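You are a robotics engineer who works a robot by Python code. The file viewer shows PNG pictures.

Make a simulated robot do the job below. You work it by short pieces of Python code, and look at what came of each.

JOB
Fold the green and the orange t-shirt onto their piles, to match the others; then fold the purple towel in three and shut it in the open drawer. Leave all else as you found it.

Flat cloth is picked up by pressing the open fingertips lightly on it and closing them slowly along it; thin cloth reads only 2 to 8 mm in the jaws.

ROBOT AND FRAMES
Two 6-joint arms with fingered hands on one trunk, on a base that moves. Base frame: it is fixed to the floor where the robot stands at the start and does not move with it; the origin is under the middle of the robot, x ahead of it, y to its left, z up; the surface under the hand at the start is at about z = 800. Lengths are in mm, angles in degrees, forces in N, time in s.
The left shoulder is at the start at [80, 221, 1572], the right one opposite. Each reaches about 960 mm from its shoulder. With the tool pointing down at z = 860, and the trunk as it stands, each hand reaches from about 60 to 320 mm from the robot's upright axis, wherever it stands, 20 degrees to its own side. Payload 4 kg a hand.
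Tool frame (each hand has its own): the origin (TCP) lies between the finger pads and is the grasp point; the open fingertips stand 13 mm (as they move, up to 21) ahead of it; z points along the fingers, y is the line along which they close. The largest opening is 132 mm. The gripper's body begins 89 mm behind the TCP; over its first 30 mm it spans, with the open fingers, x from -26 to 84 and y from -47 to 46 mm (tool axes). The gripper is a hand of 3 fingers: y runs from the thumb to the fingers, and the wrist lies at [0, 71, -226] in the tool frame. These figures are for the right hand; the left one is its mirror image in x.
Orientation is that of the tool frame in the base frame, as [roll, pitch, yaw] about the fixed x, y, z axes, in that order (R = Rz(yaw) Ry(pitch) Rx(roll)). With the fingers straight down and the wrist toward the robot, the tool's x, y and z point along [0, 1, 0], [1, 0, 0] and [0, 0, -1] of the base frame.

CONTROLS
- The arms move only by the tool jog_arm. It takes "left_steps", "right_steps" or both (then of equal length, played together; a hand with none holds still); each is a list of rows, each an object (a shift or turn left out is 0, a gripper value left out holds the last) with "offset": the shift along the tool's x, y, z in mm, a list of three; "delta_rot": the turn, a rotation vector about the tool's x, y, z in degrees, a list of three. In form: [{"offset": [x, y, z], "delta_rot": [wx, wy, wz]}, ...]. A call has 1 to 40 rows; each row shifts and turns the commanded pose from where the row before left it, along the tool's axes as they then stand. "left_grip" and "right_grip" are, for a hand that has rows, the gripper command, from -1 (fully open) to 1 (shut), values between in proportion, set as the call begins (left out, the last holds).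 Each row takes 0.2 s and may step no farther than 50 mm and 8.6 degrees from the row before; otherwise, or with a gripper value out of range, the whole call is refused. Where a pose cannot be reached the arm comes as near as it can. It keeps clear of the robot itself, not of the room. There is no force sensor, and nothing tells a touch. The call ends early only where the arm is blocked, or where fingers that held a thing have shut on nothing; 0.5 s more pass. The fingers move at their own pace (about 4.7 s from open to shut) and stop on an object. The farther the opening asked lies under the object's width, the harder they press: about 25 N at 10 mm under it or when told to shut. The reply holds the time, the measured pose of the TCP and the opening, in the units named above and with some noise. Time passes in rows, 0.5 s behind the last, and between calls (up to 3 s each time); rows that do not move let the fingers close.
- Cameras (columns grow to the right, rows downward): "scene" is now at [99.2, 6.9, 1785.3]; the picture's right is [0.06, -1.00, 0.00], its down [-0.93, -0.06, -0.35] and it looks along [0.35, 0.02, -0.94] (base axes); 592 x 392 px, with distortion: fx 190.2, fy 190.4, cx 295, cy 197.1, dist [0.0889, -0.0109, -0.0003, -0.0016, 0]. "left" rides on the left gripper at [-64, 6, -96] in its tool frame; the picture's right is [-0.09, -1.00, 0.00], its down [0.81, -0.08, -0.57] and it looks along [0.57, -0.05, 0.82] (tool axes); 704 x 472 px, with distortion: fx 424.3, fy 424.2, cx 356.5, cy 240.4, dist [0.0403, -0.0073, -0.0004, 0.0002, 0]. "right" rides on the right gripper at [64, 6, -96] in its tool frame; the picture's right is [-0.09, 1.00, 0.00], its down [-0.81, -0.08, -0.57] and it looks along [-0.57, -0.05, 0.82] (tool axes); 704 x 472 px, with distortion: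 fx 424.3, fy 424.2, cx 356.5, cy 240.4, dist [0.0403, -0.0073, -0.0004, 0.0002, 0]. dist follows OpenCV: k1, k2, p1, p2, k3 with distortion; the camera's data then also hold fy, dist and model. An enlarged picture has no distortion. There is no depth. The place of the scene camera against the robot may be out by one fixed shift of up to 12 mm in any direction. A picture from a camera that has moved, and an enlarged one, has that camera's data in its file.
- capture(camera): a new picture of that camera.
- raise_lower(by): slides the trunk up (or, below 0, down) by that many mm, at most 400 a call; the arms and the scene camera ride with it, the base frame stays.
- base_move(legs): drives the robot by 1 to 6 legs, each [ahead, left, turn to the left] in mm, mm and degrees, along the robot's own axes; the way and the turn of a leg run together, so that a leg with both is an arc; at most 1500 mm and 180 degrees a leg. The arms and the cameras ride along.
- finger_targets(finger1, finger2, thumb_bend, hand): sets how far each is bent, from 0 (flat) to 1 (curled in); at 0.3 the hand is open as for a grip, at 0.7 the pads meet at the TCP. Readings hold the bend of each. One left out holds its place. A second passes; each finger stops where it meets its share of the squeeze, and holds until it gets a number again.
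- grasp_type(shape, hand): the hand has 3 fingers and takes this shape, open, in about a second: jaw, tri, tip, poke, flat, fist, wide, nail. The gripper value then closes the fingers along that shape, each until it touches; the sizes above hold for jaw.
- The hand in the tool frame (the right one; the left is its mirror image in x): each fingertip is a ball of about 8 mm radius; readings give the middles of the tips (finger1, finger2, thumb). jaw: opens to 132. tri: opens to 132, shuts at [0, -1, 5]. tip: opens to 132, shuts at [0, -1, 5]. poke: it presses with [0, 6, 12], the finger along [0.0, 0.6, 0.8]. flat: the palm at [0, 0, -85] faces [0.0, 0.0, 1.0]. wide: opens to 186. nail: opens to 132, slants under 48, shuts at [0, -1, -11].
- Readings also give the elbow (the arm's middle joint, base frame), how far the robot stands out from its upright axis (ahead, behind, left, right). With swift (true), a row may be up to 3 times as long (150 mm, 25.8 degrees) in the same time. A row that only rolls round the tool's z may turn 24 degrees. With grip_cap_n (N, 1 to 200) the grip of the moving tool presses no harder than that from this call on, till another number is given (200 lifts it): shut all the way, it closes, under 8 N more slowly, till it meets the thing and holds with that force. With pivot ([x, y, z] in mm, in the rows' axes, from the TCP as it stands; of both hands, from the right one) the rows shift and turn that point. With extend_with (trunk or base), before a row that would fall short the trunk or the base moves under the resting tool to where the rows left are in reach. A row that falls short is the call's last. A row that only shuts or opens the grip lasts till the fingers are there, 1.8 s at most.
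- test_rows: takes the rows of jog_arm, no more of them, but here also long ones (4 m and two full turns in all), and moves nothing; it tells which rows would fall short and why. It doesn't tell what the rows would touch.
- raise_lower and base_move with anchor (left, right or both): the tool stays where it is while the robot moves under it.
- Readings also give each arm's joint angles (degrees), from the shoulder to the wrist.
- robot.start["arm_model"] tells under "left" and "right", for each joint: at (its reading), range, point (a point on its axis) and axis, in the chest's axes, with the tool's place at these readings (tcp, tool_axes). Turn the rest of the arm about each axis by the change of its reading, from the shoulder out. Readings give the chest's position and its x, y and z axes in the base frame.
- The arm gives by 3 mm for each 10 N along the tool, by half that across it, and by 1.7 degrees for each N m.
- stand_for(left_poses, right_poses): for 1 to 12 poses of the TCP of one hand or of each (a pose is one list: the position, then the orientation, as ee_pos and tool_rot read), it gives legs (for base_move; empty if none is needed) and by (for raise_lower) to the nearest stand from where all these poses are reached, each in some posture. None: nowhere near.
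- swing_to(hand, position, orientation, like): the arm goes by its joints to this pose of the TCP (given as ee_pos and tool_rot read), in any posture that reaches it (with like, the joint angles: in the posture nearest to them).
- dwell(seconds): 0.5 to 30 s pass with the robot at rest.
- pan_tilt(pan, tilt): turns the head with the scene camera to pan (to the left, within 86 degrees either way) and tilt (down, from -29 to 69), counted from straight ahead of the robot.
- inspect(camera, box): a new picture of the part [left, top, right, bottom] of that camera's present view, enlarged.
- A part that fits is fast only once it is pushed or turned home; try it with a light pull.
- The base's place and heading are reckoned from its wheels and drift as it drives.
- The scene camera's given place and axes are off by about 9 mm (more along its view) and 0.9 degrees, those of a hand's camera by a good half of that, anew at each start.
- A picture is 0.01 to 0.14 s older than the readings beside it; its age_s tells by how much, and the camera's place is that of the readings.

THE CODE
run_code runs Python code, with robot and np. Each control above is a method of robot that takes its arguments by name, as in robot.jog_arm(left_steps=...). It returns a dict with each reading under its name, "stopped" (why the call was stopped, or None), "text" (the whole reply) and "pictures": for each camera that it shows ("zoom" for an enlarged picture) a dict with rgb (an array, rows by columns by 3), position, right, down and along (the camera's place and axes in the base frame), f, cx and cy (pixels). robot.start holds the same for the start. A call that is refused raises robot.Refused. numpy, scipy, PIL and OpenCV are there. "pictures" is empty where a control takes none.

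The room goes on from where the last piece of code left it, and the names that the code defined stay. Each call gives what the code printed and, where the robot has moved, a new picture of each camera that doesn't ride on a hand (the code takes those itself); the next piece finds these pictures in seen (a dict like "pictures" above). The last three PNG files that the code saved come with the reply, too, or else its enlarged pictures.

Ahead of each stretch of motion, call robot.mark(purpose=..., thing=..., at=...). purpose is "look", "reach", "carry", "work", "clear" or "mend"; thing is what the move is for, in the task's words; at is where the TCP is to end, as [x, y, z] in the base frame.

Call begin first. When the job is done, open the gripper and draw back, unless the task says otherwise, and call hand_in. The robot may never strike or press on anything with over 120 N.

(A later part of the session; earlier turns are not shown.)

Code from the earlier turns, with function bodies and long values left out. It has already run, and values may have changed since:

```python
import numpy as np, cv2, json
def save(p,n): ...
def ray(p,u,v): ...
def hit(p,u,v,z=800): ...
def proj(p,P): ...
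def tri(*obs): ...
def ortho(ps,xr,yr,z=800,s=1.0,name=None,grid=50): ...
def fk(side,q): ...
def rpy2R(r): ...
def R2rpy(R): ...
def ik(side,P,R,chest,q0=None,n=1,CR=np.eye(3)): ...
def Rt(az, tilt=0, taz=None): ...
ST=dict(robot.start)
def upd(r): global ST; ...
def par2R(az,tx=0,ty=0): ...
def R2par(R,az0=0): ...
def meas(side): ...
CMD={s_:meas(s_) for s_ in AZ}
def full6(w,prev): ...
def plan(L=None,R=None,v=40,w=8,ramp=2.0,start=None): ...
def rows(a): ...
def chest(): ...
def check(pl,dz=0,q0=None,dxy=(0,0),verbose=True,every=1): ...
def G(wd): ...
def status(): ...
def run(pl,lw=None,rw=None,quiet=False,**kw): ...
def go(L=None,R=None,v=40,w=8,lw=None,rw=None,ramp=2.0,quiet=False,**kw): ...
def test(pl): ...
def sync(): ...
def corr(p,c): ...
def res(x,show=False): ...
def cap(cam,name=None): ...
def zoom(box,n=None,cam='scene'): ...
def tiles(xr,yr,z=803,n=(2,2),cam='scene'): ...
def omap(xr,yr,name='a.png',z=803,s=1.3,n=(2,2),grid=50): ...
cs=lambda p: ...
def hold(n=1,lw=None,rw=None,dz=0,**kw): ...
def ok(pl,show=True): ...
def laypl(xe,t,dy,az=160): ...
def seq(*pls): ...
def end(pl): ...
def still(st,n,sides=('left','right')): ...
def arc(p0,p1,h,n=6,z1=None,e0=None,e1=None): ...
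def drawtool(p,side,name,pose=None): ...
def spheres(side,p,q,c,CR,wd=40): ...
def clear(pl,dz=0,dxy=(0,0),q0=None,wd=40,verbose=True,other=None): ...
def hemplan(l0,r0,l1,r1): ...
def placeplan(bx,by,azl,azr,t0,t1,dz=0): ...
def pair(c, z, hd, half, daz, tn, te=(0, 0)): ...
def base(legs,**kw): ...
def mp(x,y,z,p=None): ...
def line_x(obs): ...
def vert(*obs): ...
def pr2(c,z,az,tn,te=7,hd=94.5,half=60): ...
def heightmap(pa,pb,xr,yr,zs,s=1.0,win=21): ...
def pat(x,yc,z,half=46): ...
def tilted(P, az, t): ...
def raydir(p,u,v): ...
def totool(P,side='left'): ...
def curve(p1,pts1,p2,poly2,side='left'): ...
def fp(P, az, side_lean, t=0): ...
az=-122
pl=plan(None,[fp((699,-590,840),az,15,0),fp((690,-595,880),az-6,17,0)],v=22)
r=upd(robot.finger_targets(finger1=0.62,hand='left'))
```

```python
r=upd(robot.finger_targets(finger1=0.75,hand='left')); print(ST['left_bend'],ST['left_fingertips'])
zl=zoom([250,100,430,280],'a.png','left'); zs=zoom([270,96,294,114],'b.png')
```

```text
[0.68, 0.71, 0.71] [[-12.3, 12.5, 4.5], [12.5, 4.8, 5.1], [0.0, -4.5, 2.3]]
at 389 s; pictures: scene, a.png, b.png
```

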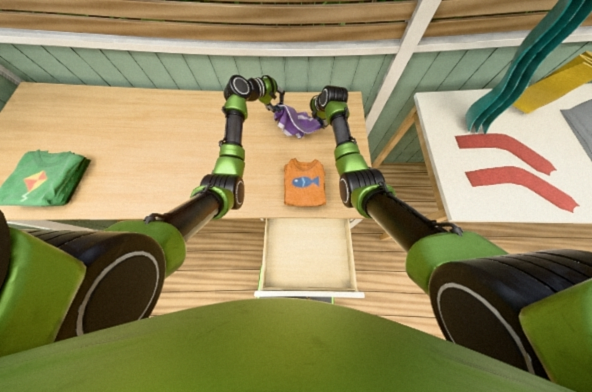

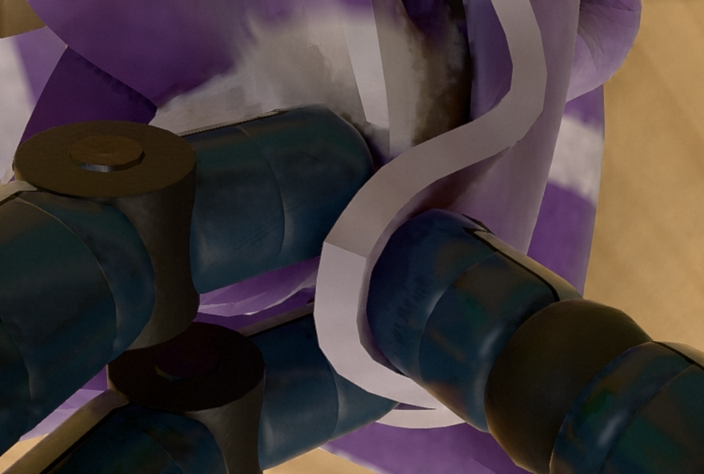

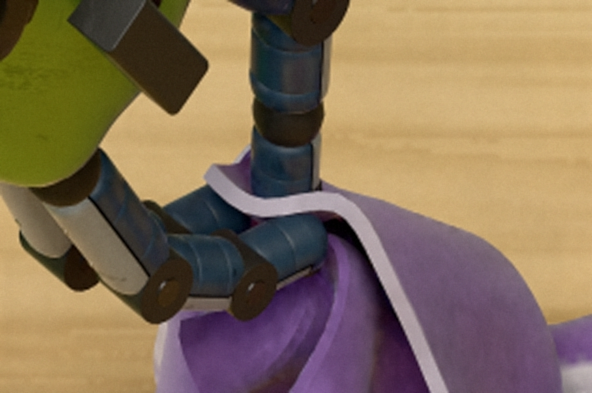

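```python
r=upd(robot.finger_targets(finger2=0.61,hand='left')); print(ST['left_bend'],ST['left_fingertips'])
l=cap('left','a.png'); zs=zoom([262,92,332,142],'b.png')
```

```text
[0.68, 0.61, 0.75] [[-11.6, 12.7, 4.1], [12.2, 23.4, 5.7], [0.0, 4.4, -1.2]]
at 391 s; pictures: scene, a.png, b.png
```

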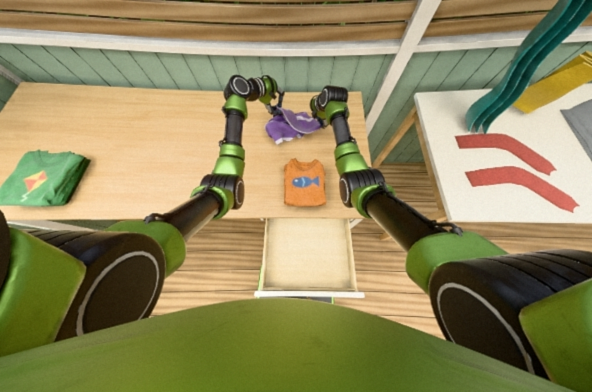

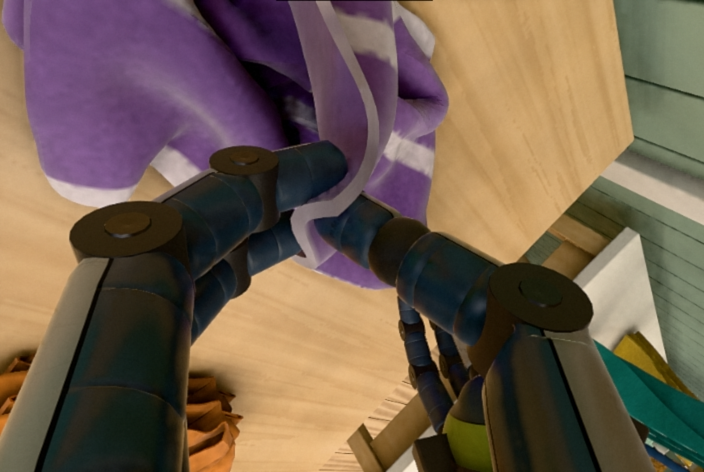

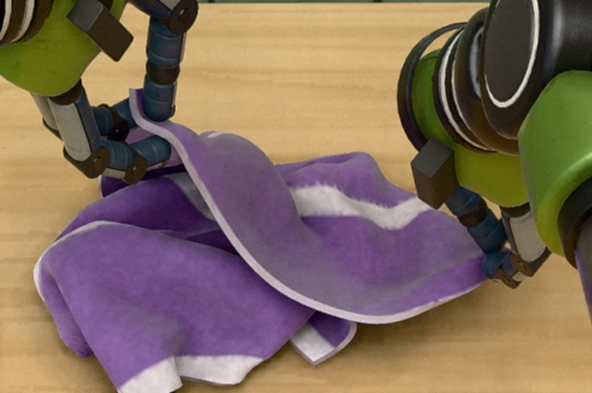

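```python
r=upd(robot.finger_targets(finger2=0.75,hand='left')); print(ST['left_bend'],ST['left_fingertips'])
zl=zoom([250,100,430,280],'a.png','left')
omap((200,950),(-800,300),'b.png',z=803,s=0.9)
print(ST['stands out'], ST['chest position'], ST['trunk travel left (down, up)'])
```

```text
[0.68, 0.66, 0.75] [[-11.6, 12.7, 4.1], [12.1, 14.7, 5.7], [0.0, 4.4, -1.2]]
[810.0, 290.0, 290.0, 300.0] [-76.7, -525.0, 1381.7] [-634.0, 206.0]
at 392 s; pictures: scene, a.png, b.png
```

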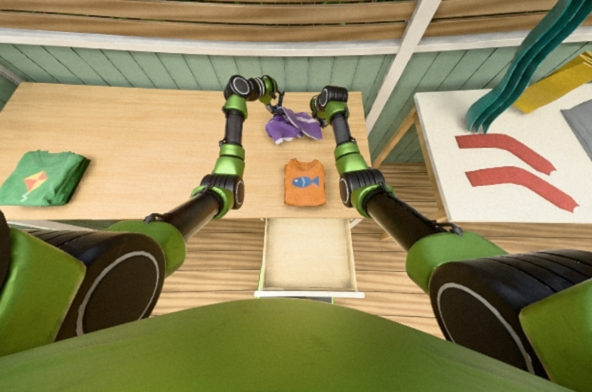

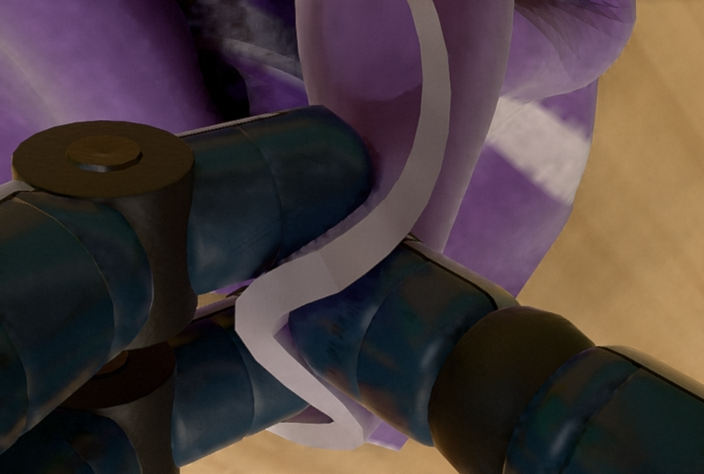

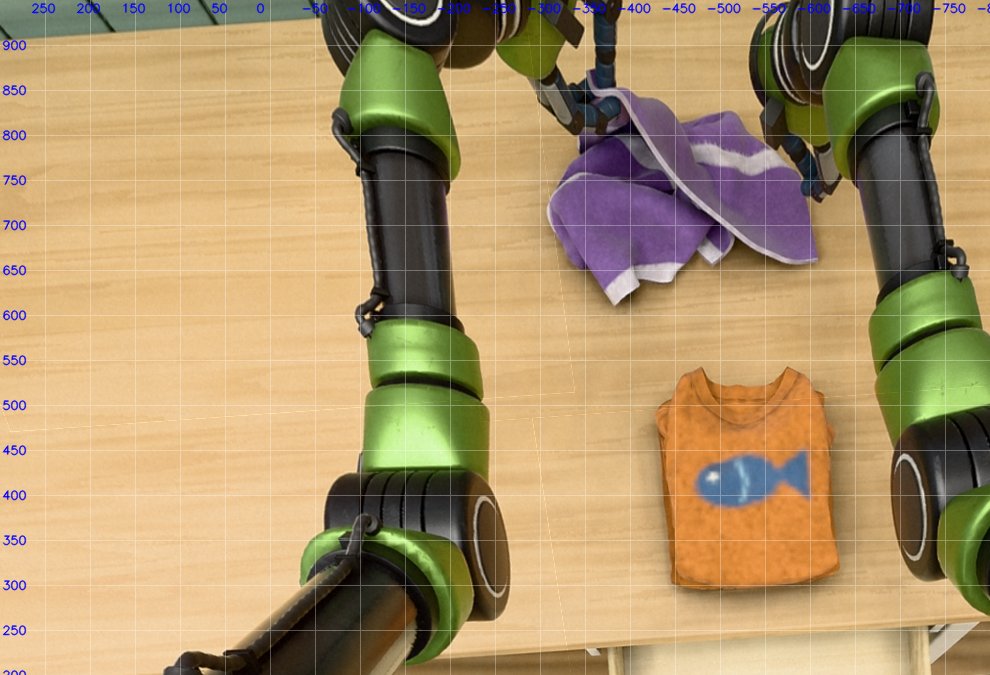

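```python
r_=cap('right','a.png'); zs=zoom([296,116,336,146],'b.png')
omap((580,880),(-700,-300),'c.png',z=806,s=2.0)
```

```text
at 392 s; pictures: a.png, b.png, c.png
```

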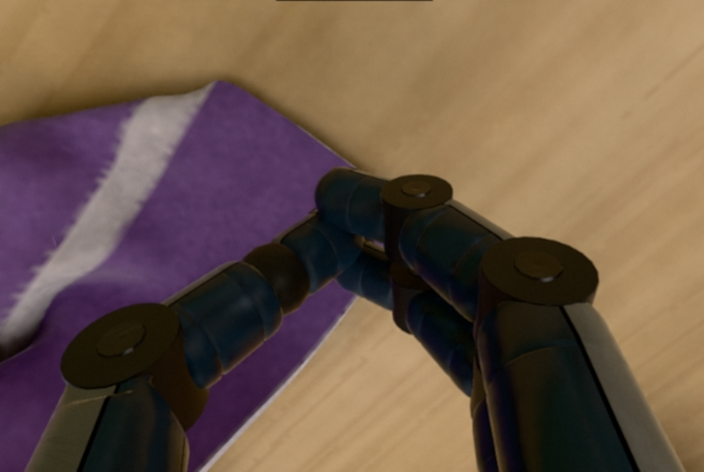

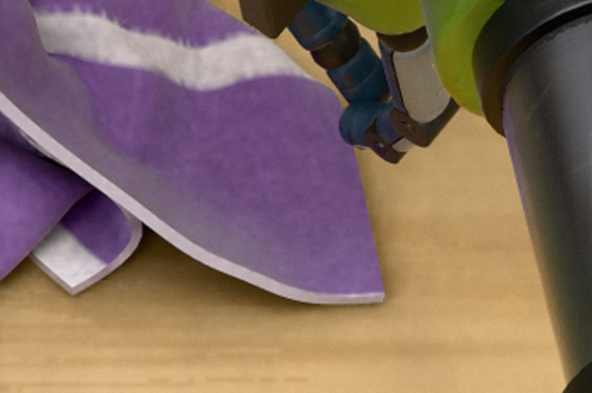

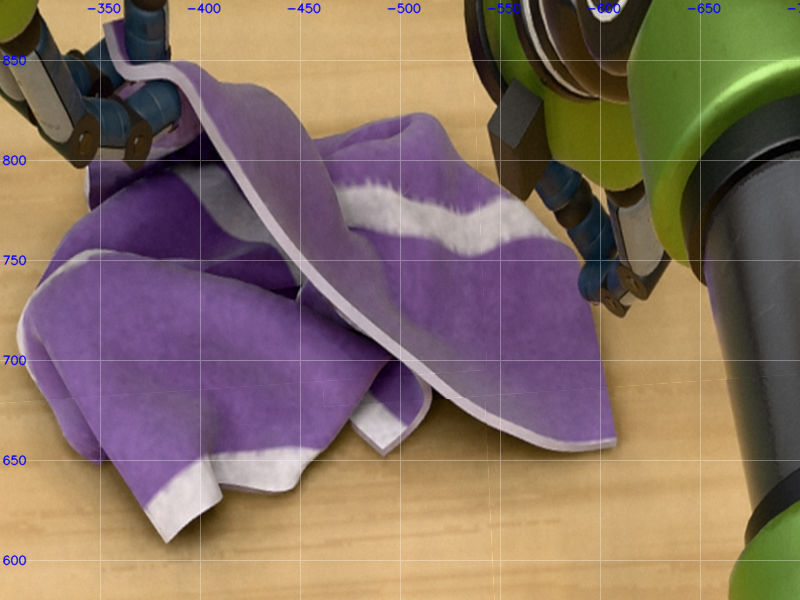

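```python
print(robot.start['arm_model']['right'] if False else '')
for az in (-170,-160,-150):
    d=np.array([np.cos(np.radians(az+180)),np.sin(np.radians(az+180))]); c=np.array([648,-592])+d*36
    pl=plan(None,[fp((*c,850),az,0,3),fp((*c,814),az,0,3)],v=30)
    print(az,c,ok(pl)); clear(pl,verbose=2)
am=robot.start['arm_model']['right']; print([ (j['range']) for j in am['joints']] if 'joints' in am else am.keys())
```

```text
right hand would fall short: row 6, 7 (row 6: joint 6 at its end (1 is at the shoulder); short by 4.0 mm and 4.0 degrees; no clear posture reaches the last pose from here; it does with the base 100.0 mm ahead and 0.0 to the left; it does with the tool turned by [5.0, -30.0, 0.0] degrees about the base axes; with extend_with the 
-170 [ 683.45307911 -585.7486656 ] False
clearance 97 at row 0 of 9 parts [15, 5] ikerr 25.4 at 7
   left [  0.  33.  69.  54. -53. 123.] [  0.  33.  69.  54. -53. 123.]
   right [-12.  38.  30.   4. -54. 130.] [-10.  46.  55.  17. -34. 172.]
-160 [ 681.82893435 -579.68727484] True
clearance 97 at row 0 of 8 parts [15, 5] ikerr 0.0 at 7
   left [  0.  33.  69.  54. -53. 123.] [  0.  33.  69.  54. -53. 123.]
   right [-12.  38.  35.   7. -54. 130.] [-12.  44.  55.  17. -36. 170.]
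-150 [ 679.17691454 -574.        ] True
clearance 97 at row 1 of 7 parts [15, 5] ikerr 0.0 at 6
   left [  0.  33.  69.  54. -53. 123.] [  0.  33.  69.  54. -53. 123.]
   right [-12.  38.  33.  16. -54. 130.] [-11.  45.  55.  19. -38. 155.]
dict_keys(['at', 'range', 'point', 'axis', 'slides', 'tcp', 'tool_axes'])
at 392 s; pictures: scene
```

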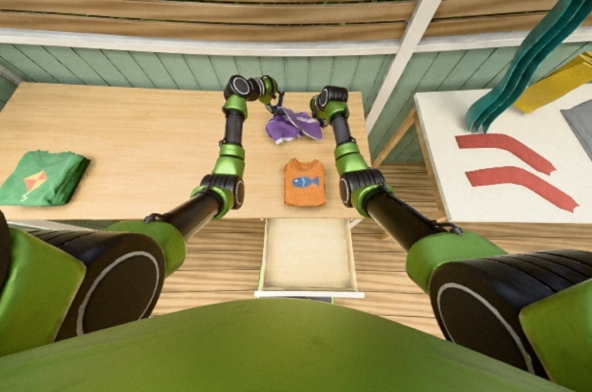

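```python
az=-155; d=np.array([np.cos(np.radians(az+180)),np.sin(np.radians(az+180))]); c=np.array([644,-592])+d*38; print(c)
robot.mark(purpose="mend",thing="purple towel",at=[*c.round(),815])
pl=plan(None,[fp((*c,845),az,0,3)],v=10,w=4); print(len(pl['right']),ok(pl))
run(pl,rw=60)
r_=cap('right','a.png'); zs=zoom([296,116,336,146],'b.png')
R_=par2R(*CMD['right'][3:])
for t in ST['right_fingertips']: print((np.array([*c,814.])+R_@np.array(t)).round(1))
```

```text
[ 678.43969591 -575.94050605]
11 True
left pose [700.4, -404.7, 960.5, 137.8, 22.2, -20.2] d [0.4, 0.3, 0.5, -0.2, -0.1, -0.1] w 0.0 bend [0.68, 0.66, 0.75] q [0.0, 32.0, 70.0, 54.0, -54.0, 124.0]
right pose [678.4, -575.9, 845.0, -155.1, 2.6, 1.2] d [-0.0, 0.0, 0.0, -0.1, -0.1, -0.0] w 60.0 bend [0.52, 0.52, 0.52] q [-11.0, 40.0, 48.0, 12.0, -46.0, 163.0]
t 394.8 chest [-76.6, -525.0, 1381.7] base [-81.6, -525.3, 1.2]
[ 649.4 -602.9  807.2]
[ 639.2 -580.9  806.8]
[ 713.7 -559.1  811.2]
at 395 s; pictures: scene, a.png, b.png
```

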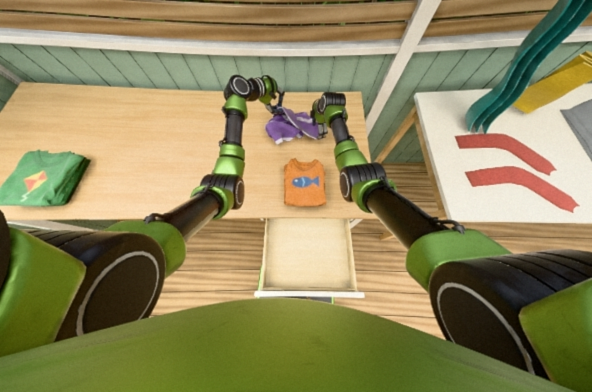

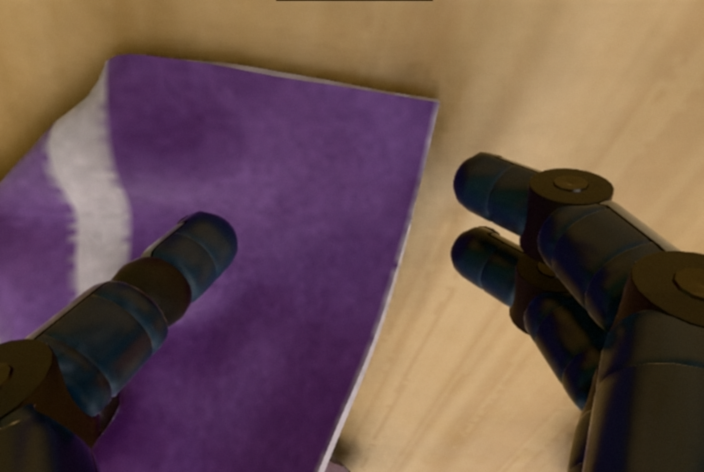

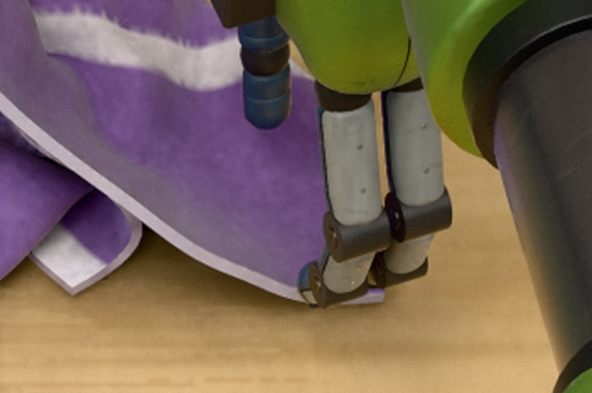

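```python
print(hit(r_,436,101,807),hit(r_,410,215,807),hit(r_,380,310,810))
go(None,[fp((c[0]-0.5,c[1]-1,814.3),az,0,3)],v=12,ramp=1.5,quiet=False)
hold(12,rw=0)
r_=cap('right','a.png'); zs=zoom([296,116,336,146],'b.png')
print(ST['right_fingertips'])
```

```text
[ 662.28461395 -609.21217179  807.        ] [ 653.08487489 -569.2097489   807.        ] [ 646.7129334  -523.62913129  810.        ]
left pose [699.7, -404.6, 960.9, 137.8, 22.2, -20.2] d [-0.3, 0.4, 0.9, -0.2, -0.1, -0.1] w 0.0 bend [0.68, 0.66, 0.75] q [0.0, 32.0, 70.0, 54.0, -54.0, 123.0]
right pose [678.0, -577.2, 816.2, -155.1, 2.5, 1.2] d [0.1, -0.3, 1.9, -0.1, -0.2, -0.1] w 60.2 bend [0.52, 0.52, 0.52] q [-11.0, 42.0, 39.0, 13.0, -40.0, 161.0]
t 396.0 chest [-77.7, -524.9, 1381.8] base [-81.6, -525.3, 1.2]
left pose [700.3, -404.6, 960.6, 137.8, 22.2, -20.2] d [0.3, 0.4, 0.6, -0.2, -0.1, -0.1] w 0.0 bend [0.68, 0.66, 0.75] q [0.0, 32.0, 70.0, 54.0, -54.0, 123.0]
right pose [679.3, -577.0, 816.1, -155.1, 2.9, 1.3] d [1.4, -0.1, 1.8, -0.1, 0.2, 0.1] w 0.0 bend [0.71, 0.72, 0.71] q [-11.0, 42.0, 39.0, 13.0, -39.0, 160.0]
t 401.3 chest [-77.0, -524.9, 1381.7] base [-81.6, -525.3, 1.2]
[[12.2, 6.2, 6.0], [-12.2, 3.8, 4.7], [0.1, -8.3, 3.9]]
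at 401 s; pictures: scene, a.png, b.png
```

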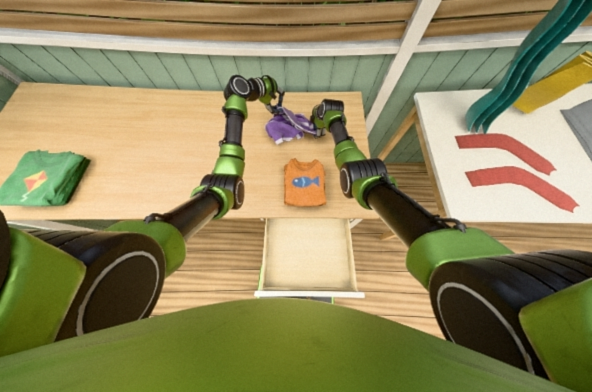

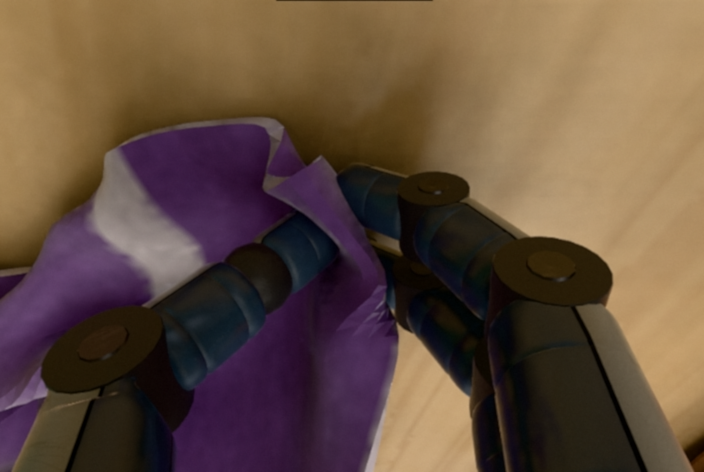

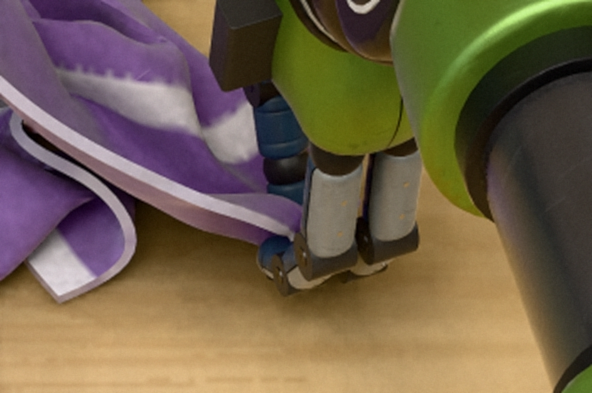

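```python
print(robot.start['chest position'])
def hp(x,yc,z,half,azl,azr,tx,tin):
    return [x,yc+half,z,azl,tx,-tin],[x,yc-half,z,azr,tx,tin]
for azl,azr,tx,zt in ((145,-148,40,1330),(140,-145,50,1330),(150,-150,45,1350)):
    W=[([698,-400,985,138,22,-19],[680,-595,900,-153,10,4]),
       ([690,-388,1060,140,27,-17],[683,-612,1040,-150,24,10]),
       hp(680,-498,1200,118,azl,azr,tx-8,14),hp(675,-495,zt,120,azl,azr,tx,14)]
    pl=plan([w[0] for w in W],[w[1] for w in W],v=35)
    print(azl,azr,tx,len(pl['left']),ok(pl)); clear(pl,verbose=2,wd=0)
    print(np.linalg.norm(pl['left'][:,:3]-pl['right'][:,:3],axis=1).round())
```

```text
[4.6, 2.8, 1571.9]
145 -148 40 18 True
clearance 109 at row 0 of 17 parts [10, 6] ikerr 0.0 at 7
   left [  0.  32.  69.  32. -75. 123.] [  1.  49. 104.  54. -53. 155.]
   right [-11.  30.  36.  14. -74. 155.] [ -4.  48. 106.  25. -38. 162.]
[226. 224. 219. 215. 213. 215. 219. 223. 226. 229. 232. 234. 236. 237. 238. 239. 240. 240.]
140 -145 50 18 True
clearance 109 at row 0 of 17 parts [10, 6] ikerr 0.0 at 7
   left [  0.  32.  69.  36. -67. 123.] [  1.  43. 108.  54. -53. 145.]
   right [-11.  30.  36.  14. -65. 150.] [ -4.  44. 111.  28. -38. 160.]
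[226. 224. 219. 215. 213. 215. 219. 223. 226. 229. 232. 234. 236. 237. 238. 239. 240. 240.]
150 -150 45 19 True
clearance 109 at row 0 of 18 parts [10, 6] ikerr 0.0 at 7
   left [ -1.  32.  69.  28. -71. 123.] [  1.  48. 107.  54. -53. 159.]
   right [-11.  30.  36.  14. -71. 155.] [ -5.  48. 108.  24. -38. 163.]
[226. 224. 219. 215. 213. 215. 219. 223. 226. 228. 231. 233. 235. 237. 238. 239. 240. 240. 240.]
at 401 s; pictures: scene
```

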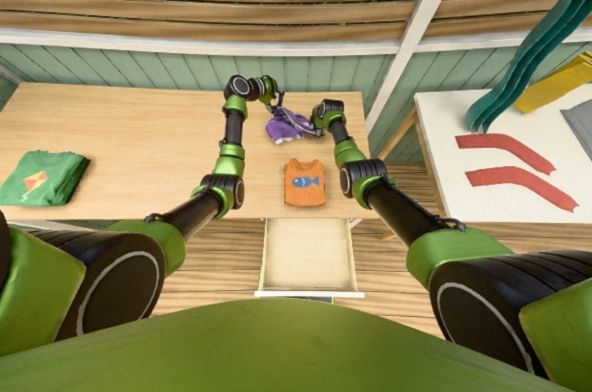

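```python
W=[([698,-400,985,138,22,-19],[680,-595,900,-153,10,4]),
   ([690,-390,1060,140,27,-17],[683,-608,1040,-150,24,10]),
   hp(680,-498,1200,111,143,-147,37,14),hp(675,-495,1330,111,145,-147,45,14)]
pl=plan([w[0] for w in W],[w[1] for w in W],v=32)
robot.mark(purpose="carry",thing="purple towel",at=[675,-495,1330])
print(ok(pl)); run(pl)
l=cap('left','a.png'); r_=cap('right','b.png'); zs=zoom([220,20,380,150],'c.png')
```

```text
True
left pose [675.8, -383.4, 1329.9, 144.8, 45.0, -14.2] d [0.8, 0.6, -0.1, -0.2, 0.0, -0.2] w 0.0 bend [0.68, 0.66, 0.75] q [-1.0, 46.0, 108.0, 31.0, -71.0, 154.0]
right pose [675.8, -606.0, 1330.3, -146.9, 45.1, 14.1] d [0.8, 0.0, 0.3, 0.1, 0.1, 0.1] w 0.0 bend [0.71, 0.72, 0.7] q [-6.0, 45.0, 109.0, 22.0, -70.0, 159.0]
t 406.4 chest [-76.6, -525.2, 1381.7] base [-81.6, -525.3, 1.2]
at 407 s; pictures: scene, a.png, b.png, c.png
```

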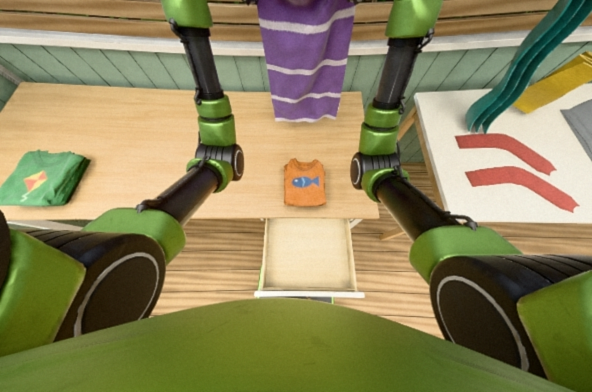

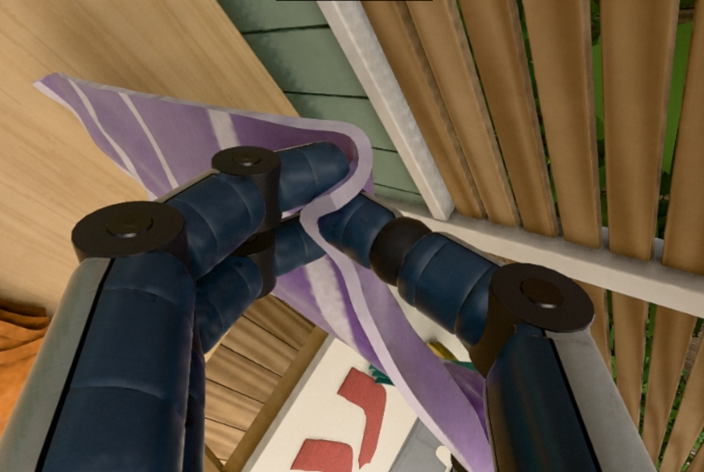

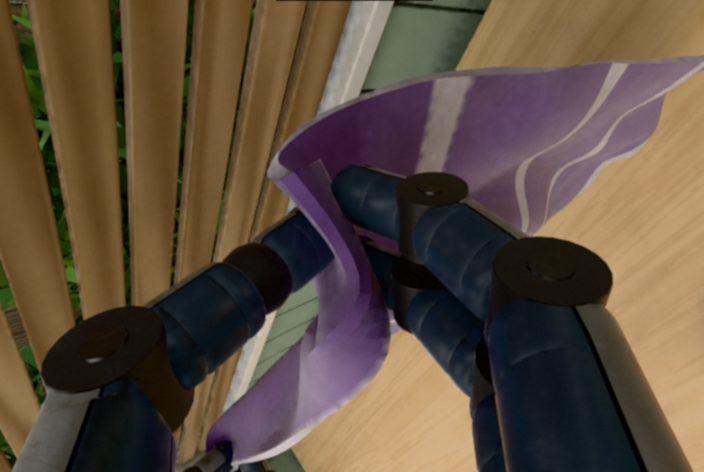

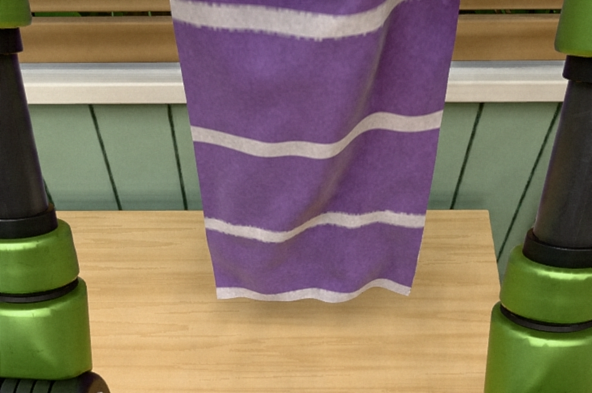

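```python
print('Q',tri((zs,217,299),(l,35,84)))
print('P',tri((zs,410,295),(r_,706,57)))
zl=zoom([0,40,260,230],'a.png','left'); zr=zoom([480,20,704,250],'b.png','right')
# stripes at the edges
print(tri((zs,192,133),(l,122,94)),tri((zs,205,224),(l,72,82)),tri((zs,172,8),(l,218,112)))
print(tri((zs,441,119),(r_,620,64)))
```

```text
Q (array([ 703.6, -375.9,  861.8]), [4.7, 4.7])
P (array([ 698.6, -644.5,  898.7]), [11.1, 11.1])
(array([ 699.7, -371.5, 1119.1]), [1.5, 1.5]) (array([ 706.7, -371.9,  992.8]), [3.4, 3.4]) (array([ 694.5, -369.6, 1241.4]), [0.6, 0.6])
(array([ 694.4, -640.3, 1149.1]), [0.4, 0.4])
at 408 s; pictures: a.png, b.png
```

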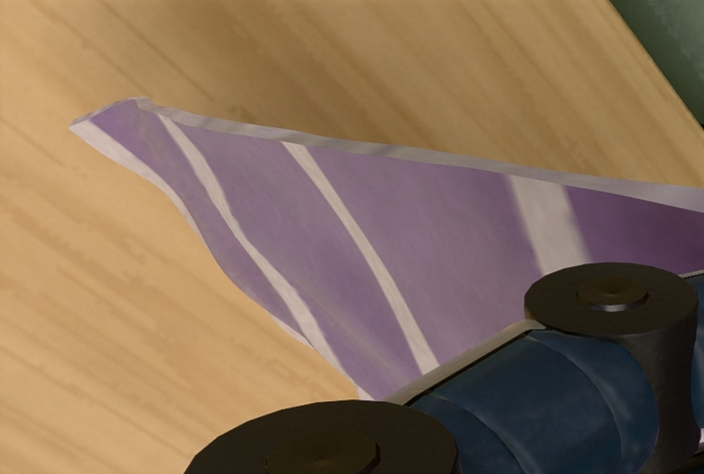

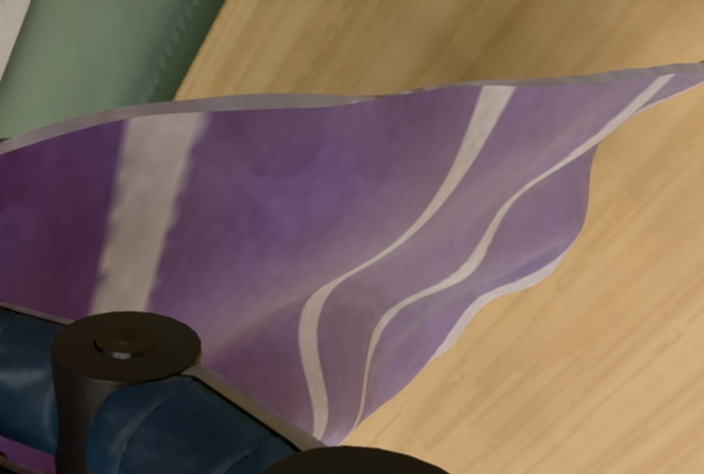

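```python
robot.mark(purpose="carry",thing="purple towel",at=[675,-135,1330])
base([[8,360,0]])
status()
zs=zoom([220,0,380,150],'c.png')
```

```text
left pose [675.7, -20.6, 1329.5, 145.0, 45.0, -14.1] d [0.0, 0.0, 0.0, 0.0, 0.0, 0.0] w 0.0 bend [0.68, 0.66, 0.75] q [-1.0, 46.0, 108.0, 31.0, -71.0, 154.0]
right pose [675.6, -242.6, 1330.3, -146.7, 44.9, 14.2] d [0.0, 0.0, 0.0, 0.0, 0.0, 0.0] w 0.0 bend [0.71, 0.72, 0.7] q [-6.0, 45.0, 109.0, 22.0, -70.0, 159.0]
t 411.3 chest [-76.5, -162.6, 1381.7] base [-83.6, -162.2, 1.4]
left pose [675.7, -20.6, 1329.5, 145.0, 45.0, -14.1] d [0.0, 0.0, 0.0, 0.0, 0.0, 0.0] w 0.0 bend [0.68, 0.66, 0.75] q [-1.0, 46.0, 108.0, 31.0, -71.0, 154.0]
right pose [675.6, -242.6, 1330.3, -146.7, 44.9, 14.2] d [0.0, 0.0, 0.0, 0.0, 0.0, 0.0] w 0.0 bend [0.71, 0.72, 0.7] q [-6.0, 45.0, 109.0, 22.0, -70.0, 159.0]
t 411.3 chest [-76.5, -162.6, 1381.7] base [-83.6, -162.2, 1.4]
at 411 s; pictures: scene, c.png
```

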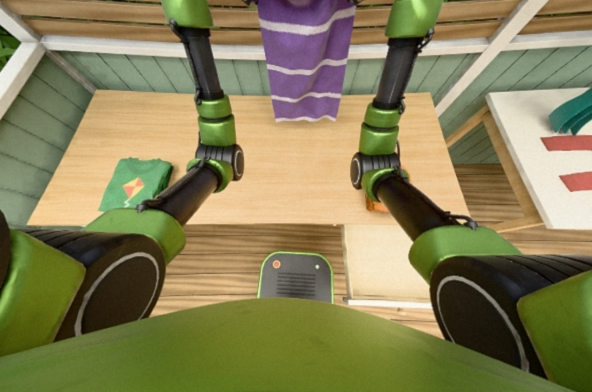

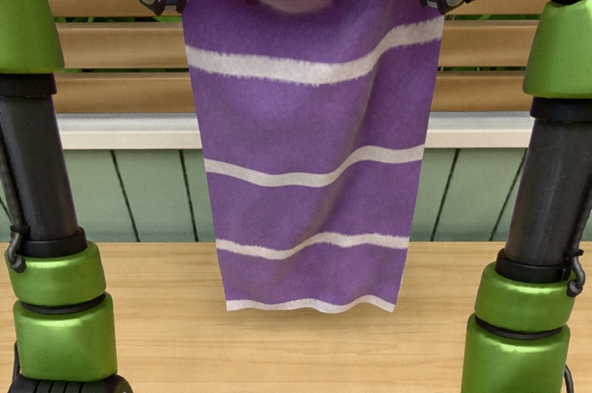

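```python
YC=-135; HD=1.4
def tw(x,z,tx,az,half=119,dR=(0,-26),tin=12):
    yc=YC+(x-675)*np.tan(np.radians(HD))
    return [x-half*np.sin(np.radians(HD)),yc+half,z,az+HD,tx,-tin],[x+dR[0]+half*np.sin(np.radians(HD)),yc-half,z+dR[1],-az+HD,tx,tin]
W1=[tw(700,1288,45,146)]
W2=[tw(688,1263,44,146),tw(650,1225,41,145),tw(550,1125,31,143),tw(450,1030,18,140),tw(380,968,8,138)]
W3=[tw(385,945,3,138,dR=(-8,-24)),tw(430,905,-3,140,dR=(-16,-18)),tw(480,862,-6,142,dR=(-22,-8)),tw(505,840,-8,143,dR=(-26,0))]
p1=plan([w[0] for w in W1],[w[1] for w in W1],v=20)
p2=plan([w[0] for w in W2],[w[1] for w in W2],v=28,start=end(p1))
p3=plan([w[0] for w in W3],[w[1] for w in W3],v=22,start=end(p2))
pl=seq(p1,p2,p3); print(len(pl['left']),ok(pl)); _=clear(pl,verbose=2,wd=0)
```

```text
37 True
clearance 167 at row 0 of 36 parts [6, 6] ikerr 0.0 at 22
   left [ -1.  -6.  85.  30. -85. 147.] [  1.  46. 131.  36. -64. 153.]
   right [ -6.  -8.  91.  22. -79. 149.] [ -3.  45. 128.  34. -61. 159.]
at 413 s; pictures: scene
```

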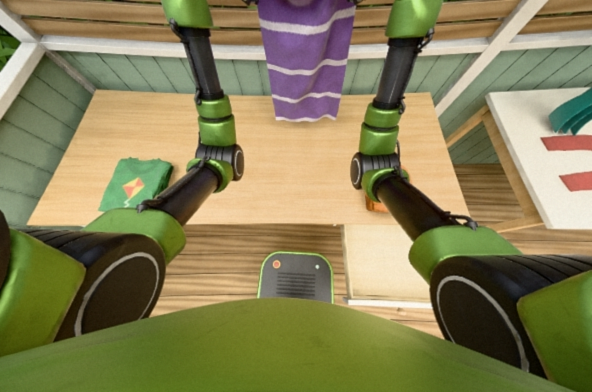

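```python
robot.mark(purpose="work",thing="purple towel",at=[380,-135,960])
run(p1)
l=cap('left','a.png'); r_=cap('right','b.png'); zs=zoom([220,0,380,150],'c.png')
```

```text
left pose [697.4, -17.2, 1288.4, 147.4, 45.2, -11.9] d [0.3, -1.8, 0.4, -0.0, 0.2, 0.1] w 0.0 bend [0.68, 0.66, 0.75] q [-1.0, 42.0, 104.0, 29.0, -65.0, 152.0]
right pose [702.6, -254.7, 1261.9, -144.8, 45.1, 12.0] d [-0.3, -1.3, -0.1, -0.2, 0.1, 0.0] w 0.0 bend [0.71, 0.72, 0.71] q [-4.0, 40.0, 104.0, 25.0, -62.0, 151.0]
t 415.0 chest [-76.5, -163.9, 1381.7] base [-83.6, -162.3, 1.4]
at 416 s; pictures: scene, a.png, b.png, c.png
```

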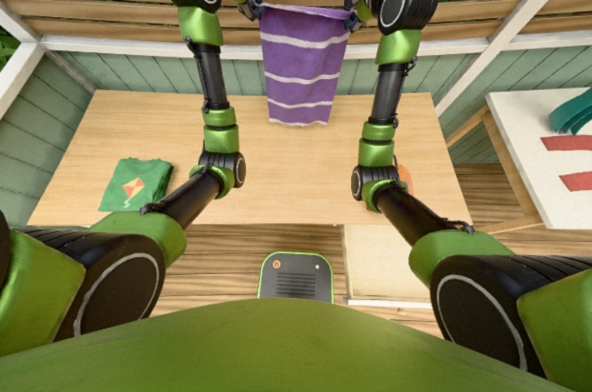

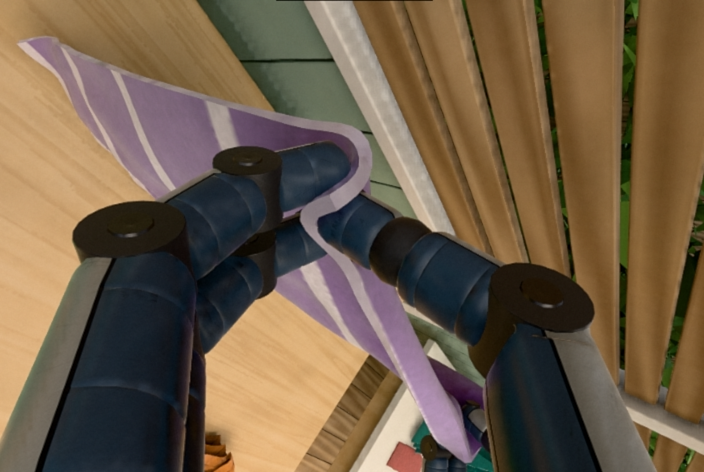

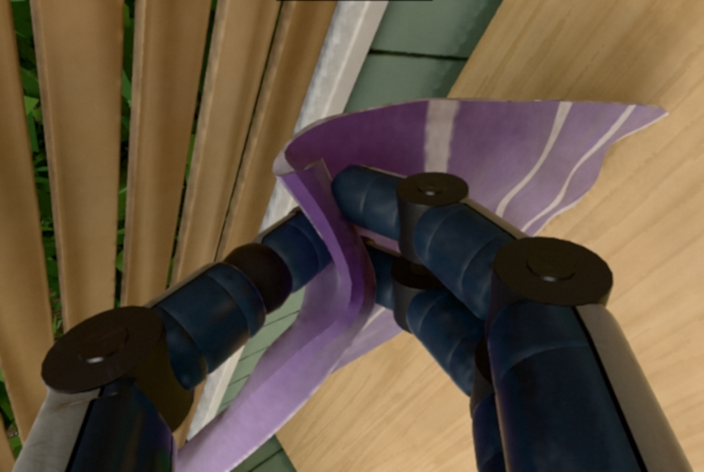

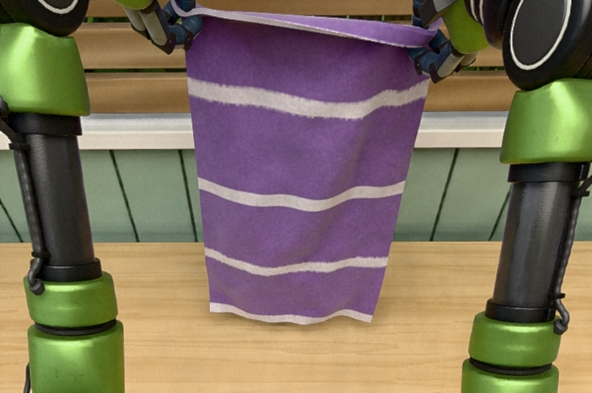

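```python
print('Q',tri((zs,210,311),(l,19,44)))
print('P',tri((zs,371,321),(r_,667,113)))
print('L',tri((zs,188,86),(l,213,103)),tri((zs,198,182),(l,114,68)),tri((zs,205,251),(l,62,46)))
print('R',tri((zs,427,89),(r_,443,100)),tri((zs,404,186),(r_,566,102)),tri((zs,388,261),(r_,632,105)))
```

```text
Q (array([738. ,  24.4, 820. ]), [4.4, 4.4])
P (array([ 719.2, -260.7,  835.4]), [0.4, 0.4])
L (array([ 715.4,    1.3, 1199.5]), [0.4, 0.4]) (array([ 726.2,    8.8, 1075.5]), [1.6, 1.6]) (array([739.5,  17.5, 949.5]), [2.5, 2.5])
R (array([ 735.4, -273. , 1194.4]), [0.1, 0.1]) (array([ 732. , -270.6, 1077.7]), [0.7, 0.7]) (array([ 725.7, -269.2,  959.4]), [0.0, 0.0])
at 416 s; pictures: none, as the robot has not moved
```

```python
YC=-132
W2=[tw(682,1265,44,146,dR=(0,-28)),tw(638,1228,41,145,dR=(0,-28)),tw(538,1128,31,143,dR=(0,-27)),tw(440,1033,18,140),tw(372,972,8,138)]
p2=plan([w[0] for w in W2],[w[1] for w in W2],v=26)
print(ok(p2)); run(p2)
l=cap('left','a.png'); r_=cap('right','b.png'); omap((250,800),(-400,130),'c.png',z=805,s=1.5)
```

```text
True
left pose [369.3, -21.7, 971.9, 139.4, 8.0, -11.9] d [0.2, -1.3, -0.1, -0.0, -0.0, 0.1] w 0.0 bend [0.68, 0.66, 0.75] q [1.0, -7.0, 133.0, 36.0, -84.0, 149.0]
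right pose [374.5, -258.8, 945.0, -136.6, 8.0, 12.0] d [-0.4, -0.4, -1.0, 0.0, 0.0, 0.0] w 0.0 bend [0.71, 0.72, 0.71] q [-5.0, -9.0, 130.0, 32.0, -76.0, 149.0]
t 421.7 chest [-79.7, -164.1, 1381.7] base [-83.6, -162.3, 1.4]
at 422 s; pictures: scene, a.png, b.png, c.png
```

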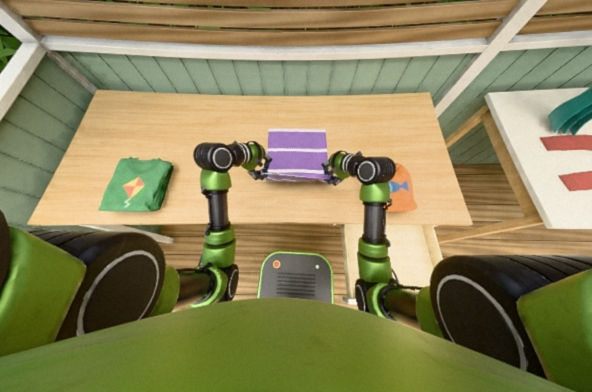

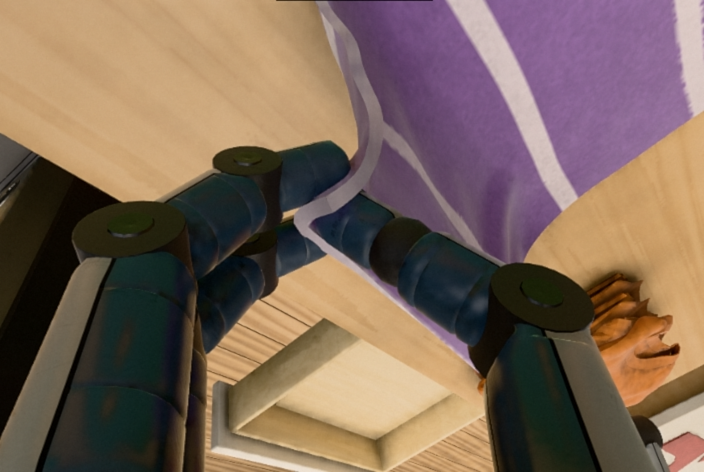

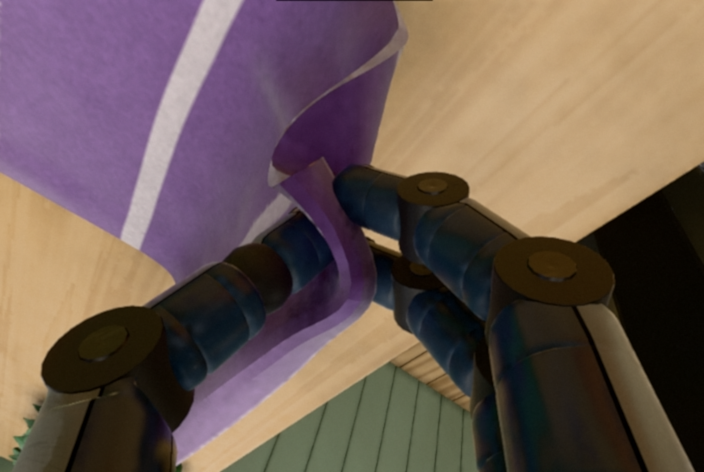

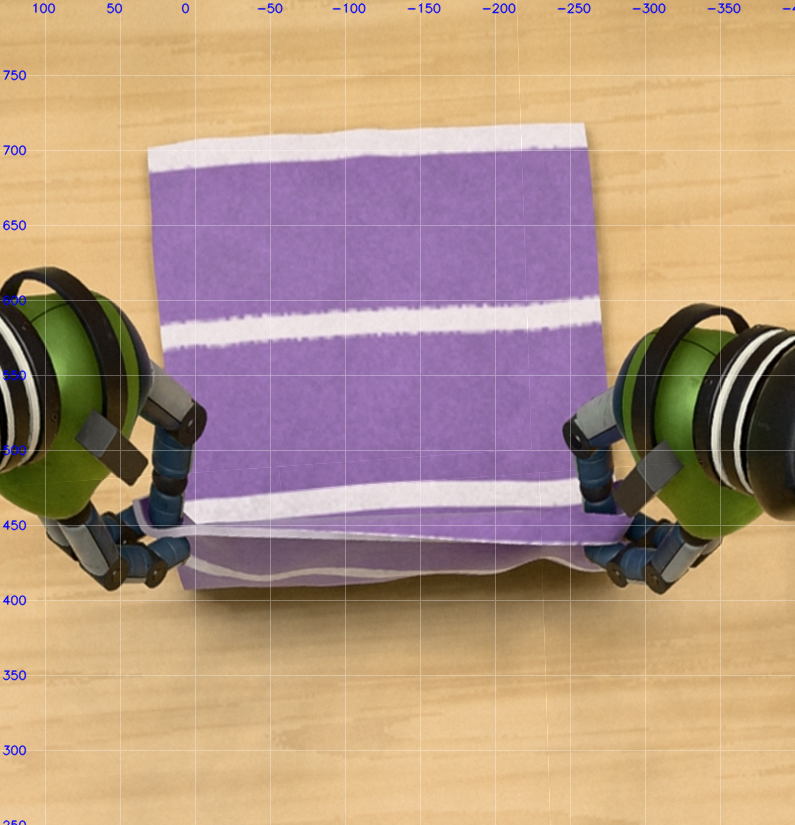

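```python
def hh(xl,zl,xr,zr,yc,tx,az,half=118.5,tin=12,hd=4):
    return [xl,yc+half,zl,az+hd,tx,-tin],[xr,yc-half,zr,-az+hd,tx,tin]
W3=[hh(385,945,392,920,-137,3,138),hh(432,920,438,900,-130,-4,139),hh(476,890,476,875,-125,-11,141),hh(499,860,492,853,-122,-17,143),hh(505,840,496,839,-121,-20,144)]
p3=plan([w[0] for w in W3],[w[1] for w in W3],v=20)
robot.mark(purpose="work",thing="purple towel",at=[500,-121,840])
print(ok(p3)); _=clear(p3,verbose=2,wd=0)
```

```text
True
clearance 179 at row 3 of 12 parts [15, 18] ikerr 0.0 at 11
   left [  1.  -7.  72.  32. -86. 148.] [  2.  24. 132.  36. -82. 153.]
   right [ -5.  -9.  75.  32. -81. 148.] [ -5.  22. 129.  35. -76. 153.]
at 422 s; pictures: scene
```

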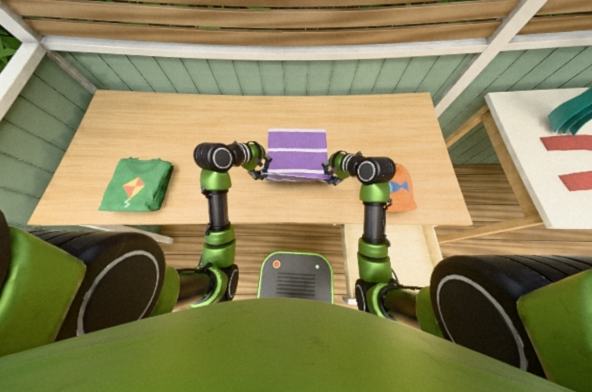

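```python
run(p3)
l=cap('left','a.png'); r_=cap('right','b.png'); omap((300,780),(-380,130),'c.png',z=810,s=1.7)
```

```text
left pose [505.3, -3.7, 840.2, 147.7, -19.7, -11.9] d [0.3, -1.2, 0.2, -0.3, 0.3, 0.1] w 0.0 bend [0.68, 0.67, 0.75] q [1.0, 23.0, 75.0, 32.0, -82.0, 153.0]
right pose [495.5, -240.0, 838.8, -140.1, -19.7, 12.0] d [-0.5, -0.5, -0.2, -0.1, 0.3, 0.0] w 0.0 bend [0.71, 0.72, 0.71] q [-4.0, 21.0, 77.0, 34.0, -80.0, 153.0]
t 424.6 chest [-77.7, -163.9, 1381.7] base [-83.7, -162.3, 1.4]
at 425 s; pictures: scene, a.png, b.png, c.png
```

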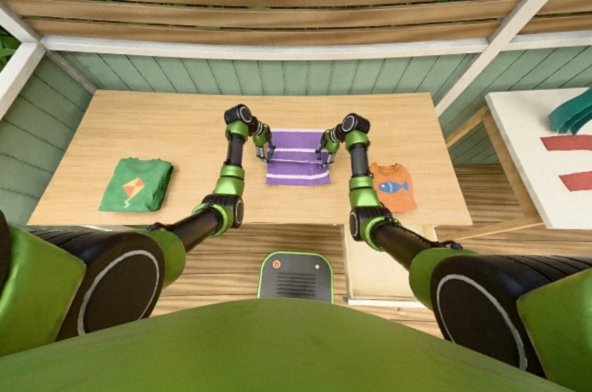

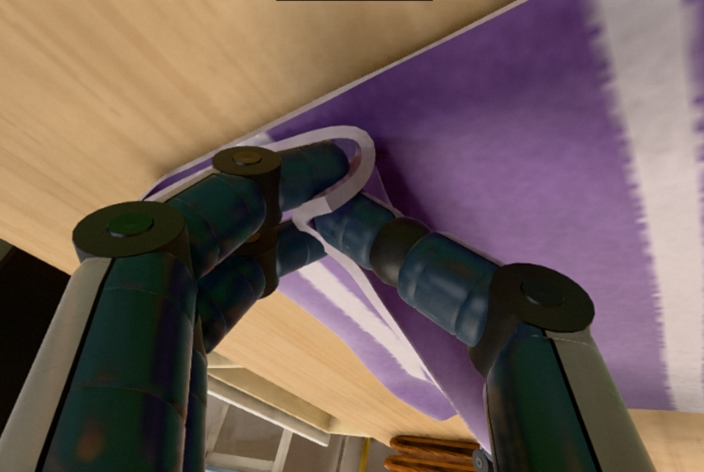

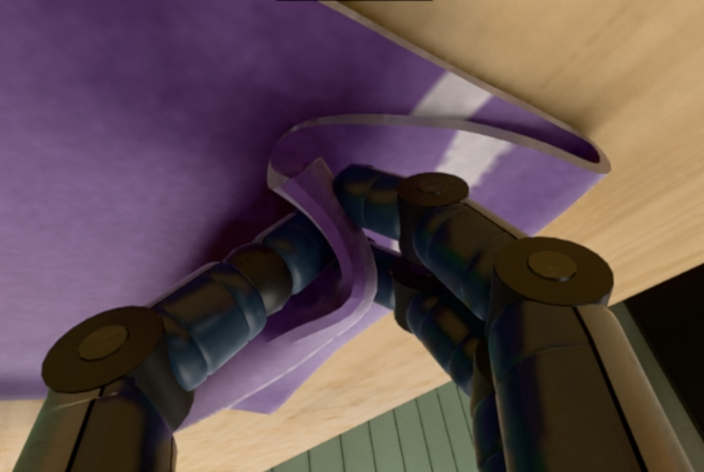

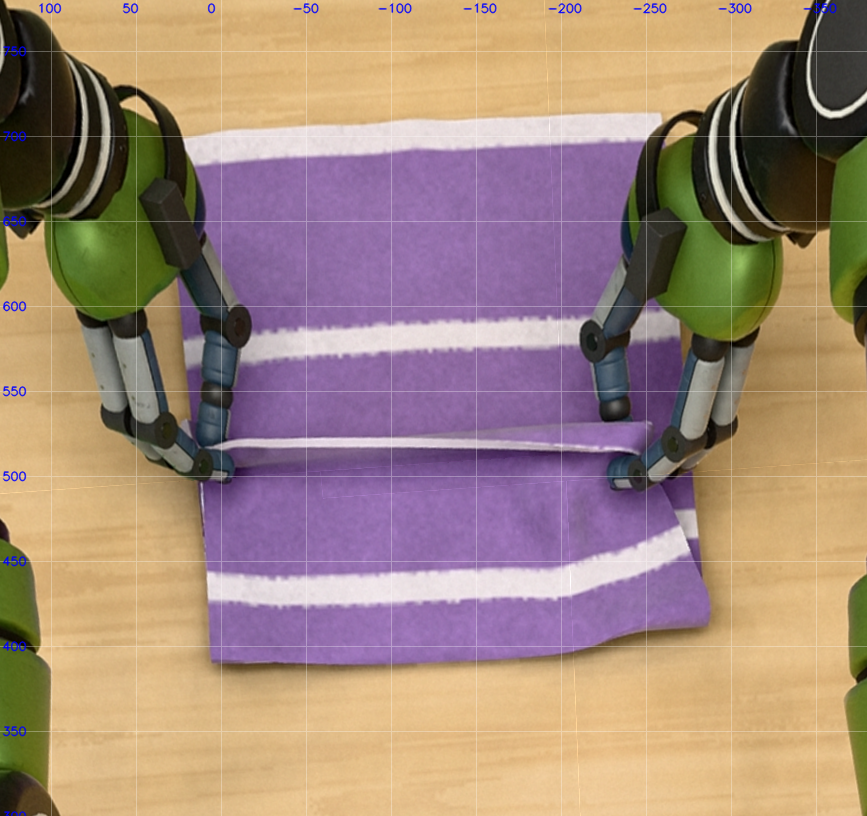

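```python
robot.mark(purpose="clear",thing="purple towel",at=[560,-121,885])
L0=CMD['left'].copy(); R0=CMD['right'].copy()
def sh(p,dx=0,dy=0,dz=0,**k):
    q=np.array(p,float).copy(); q[:3]+=[dx,dy,dz]
    for n,i in(('az',3),('tx',4),('ty',5)):
        if n in k: q[i]=k[n]
    return q.tolist()
pa=plan([sh(L0,6,-1,0),sh(L0,14,-1,0)],[sh(R0,3,-2,0),sh(R0,8,-5,2)],v=2.2,ramp=0)
print(len(pa['left']))
run(pa,lw=44,rw=48)
l=cap('left','a.png'); r_=cap('right','b.png'); omap((300,780),(-380,130),'c.png',z=810,s=1.7)
```

```text
8
left pose [519.1, -4.1, 840.4, 147.8, -19.7, -11.8] d [0.1, -0.6, 0.4, -0.2, 0.3, 0.2] w 46.2 bend [0.57, 0.56, 0.56] q [1.0, 26.0, 71.0, 32.0, -81.0, 152.0]
right pose [505.1, -244.8, 840.6, -140.1, -19.7, 12.0] d [1.1, -0.3, -0.4, -0.1, 0.3, 0.0] w 48.8 bend [0.55, 0.55, 0.55] q [-4.0, 23.0, 75.0, 34.0, -80.0, 152.0]
t 427.2 chest [-77.4, -163.9, 1381.7] base [-83.6, -162.3, 1.4]
at 427 s; pictures: scene, a.png, b.png, c.png
```

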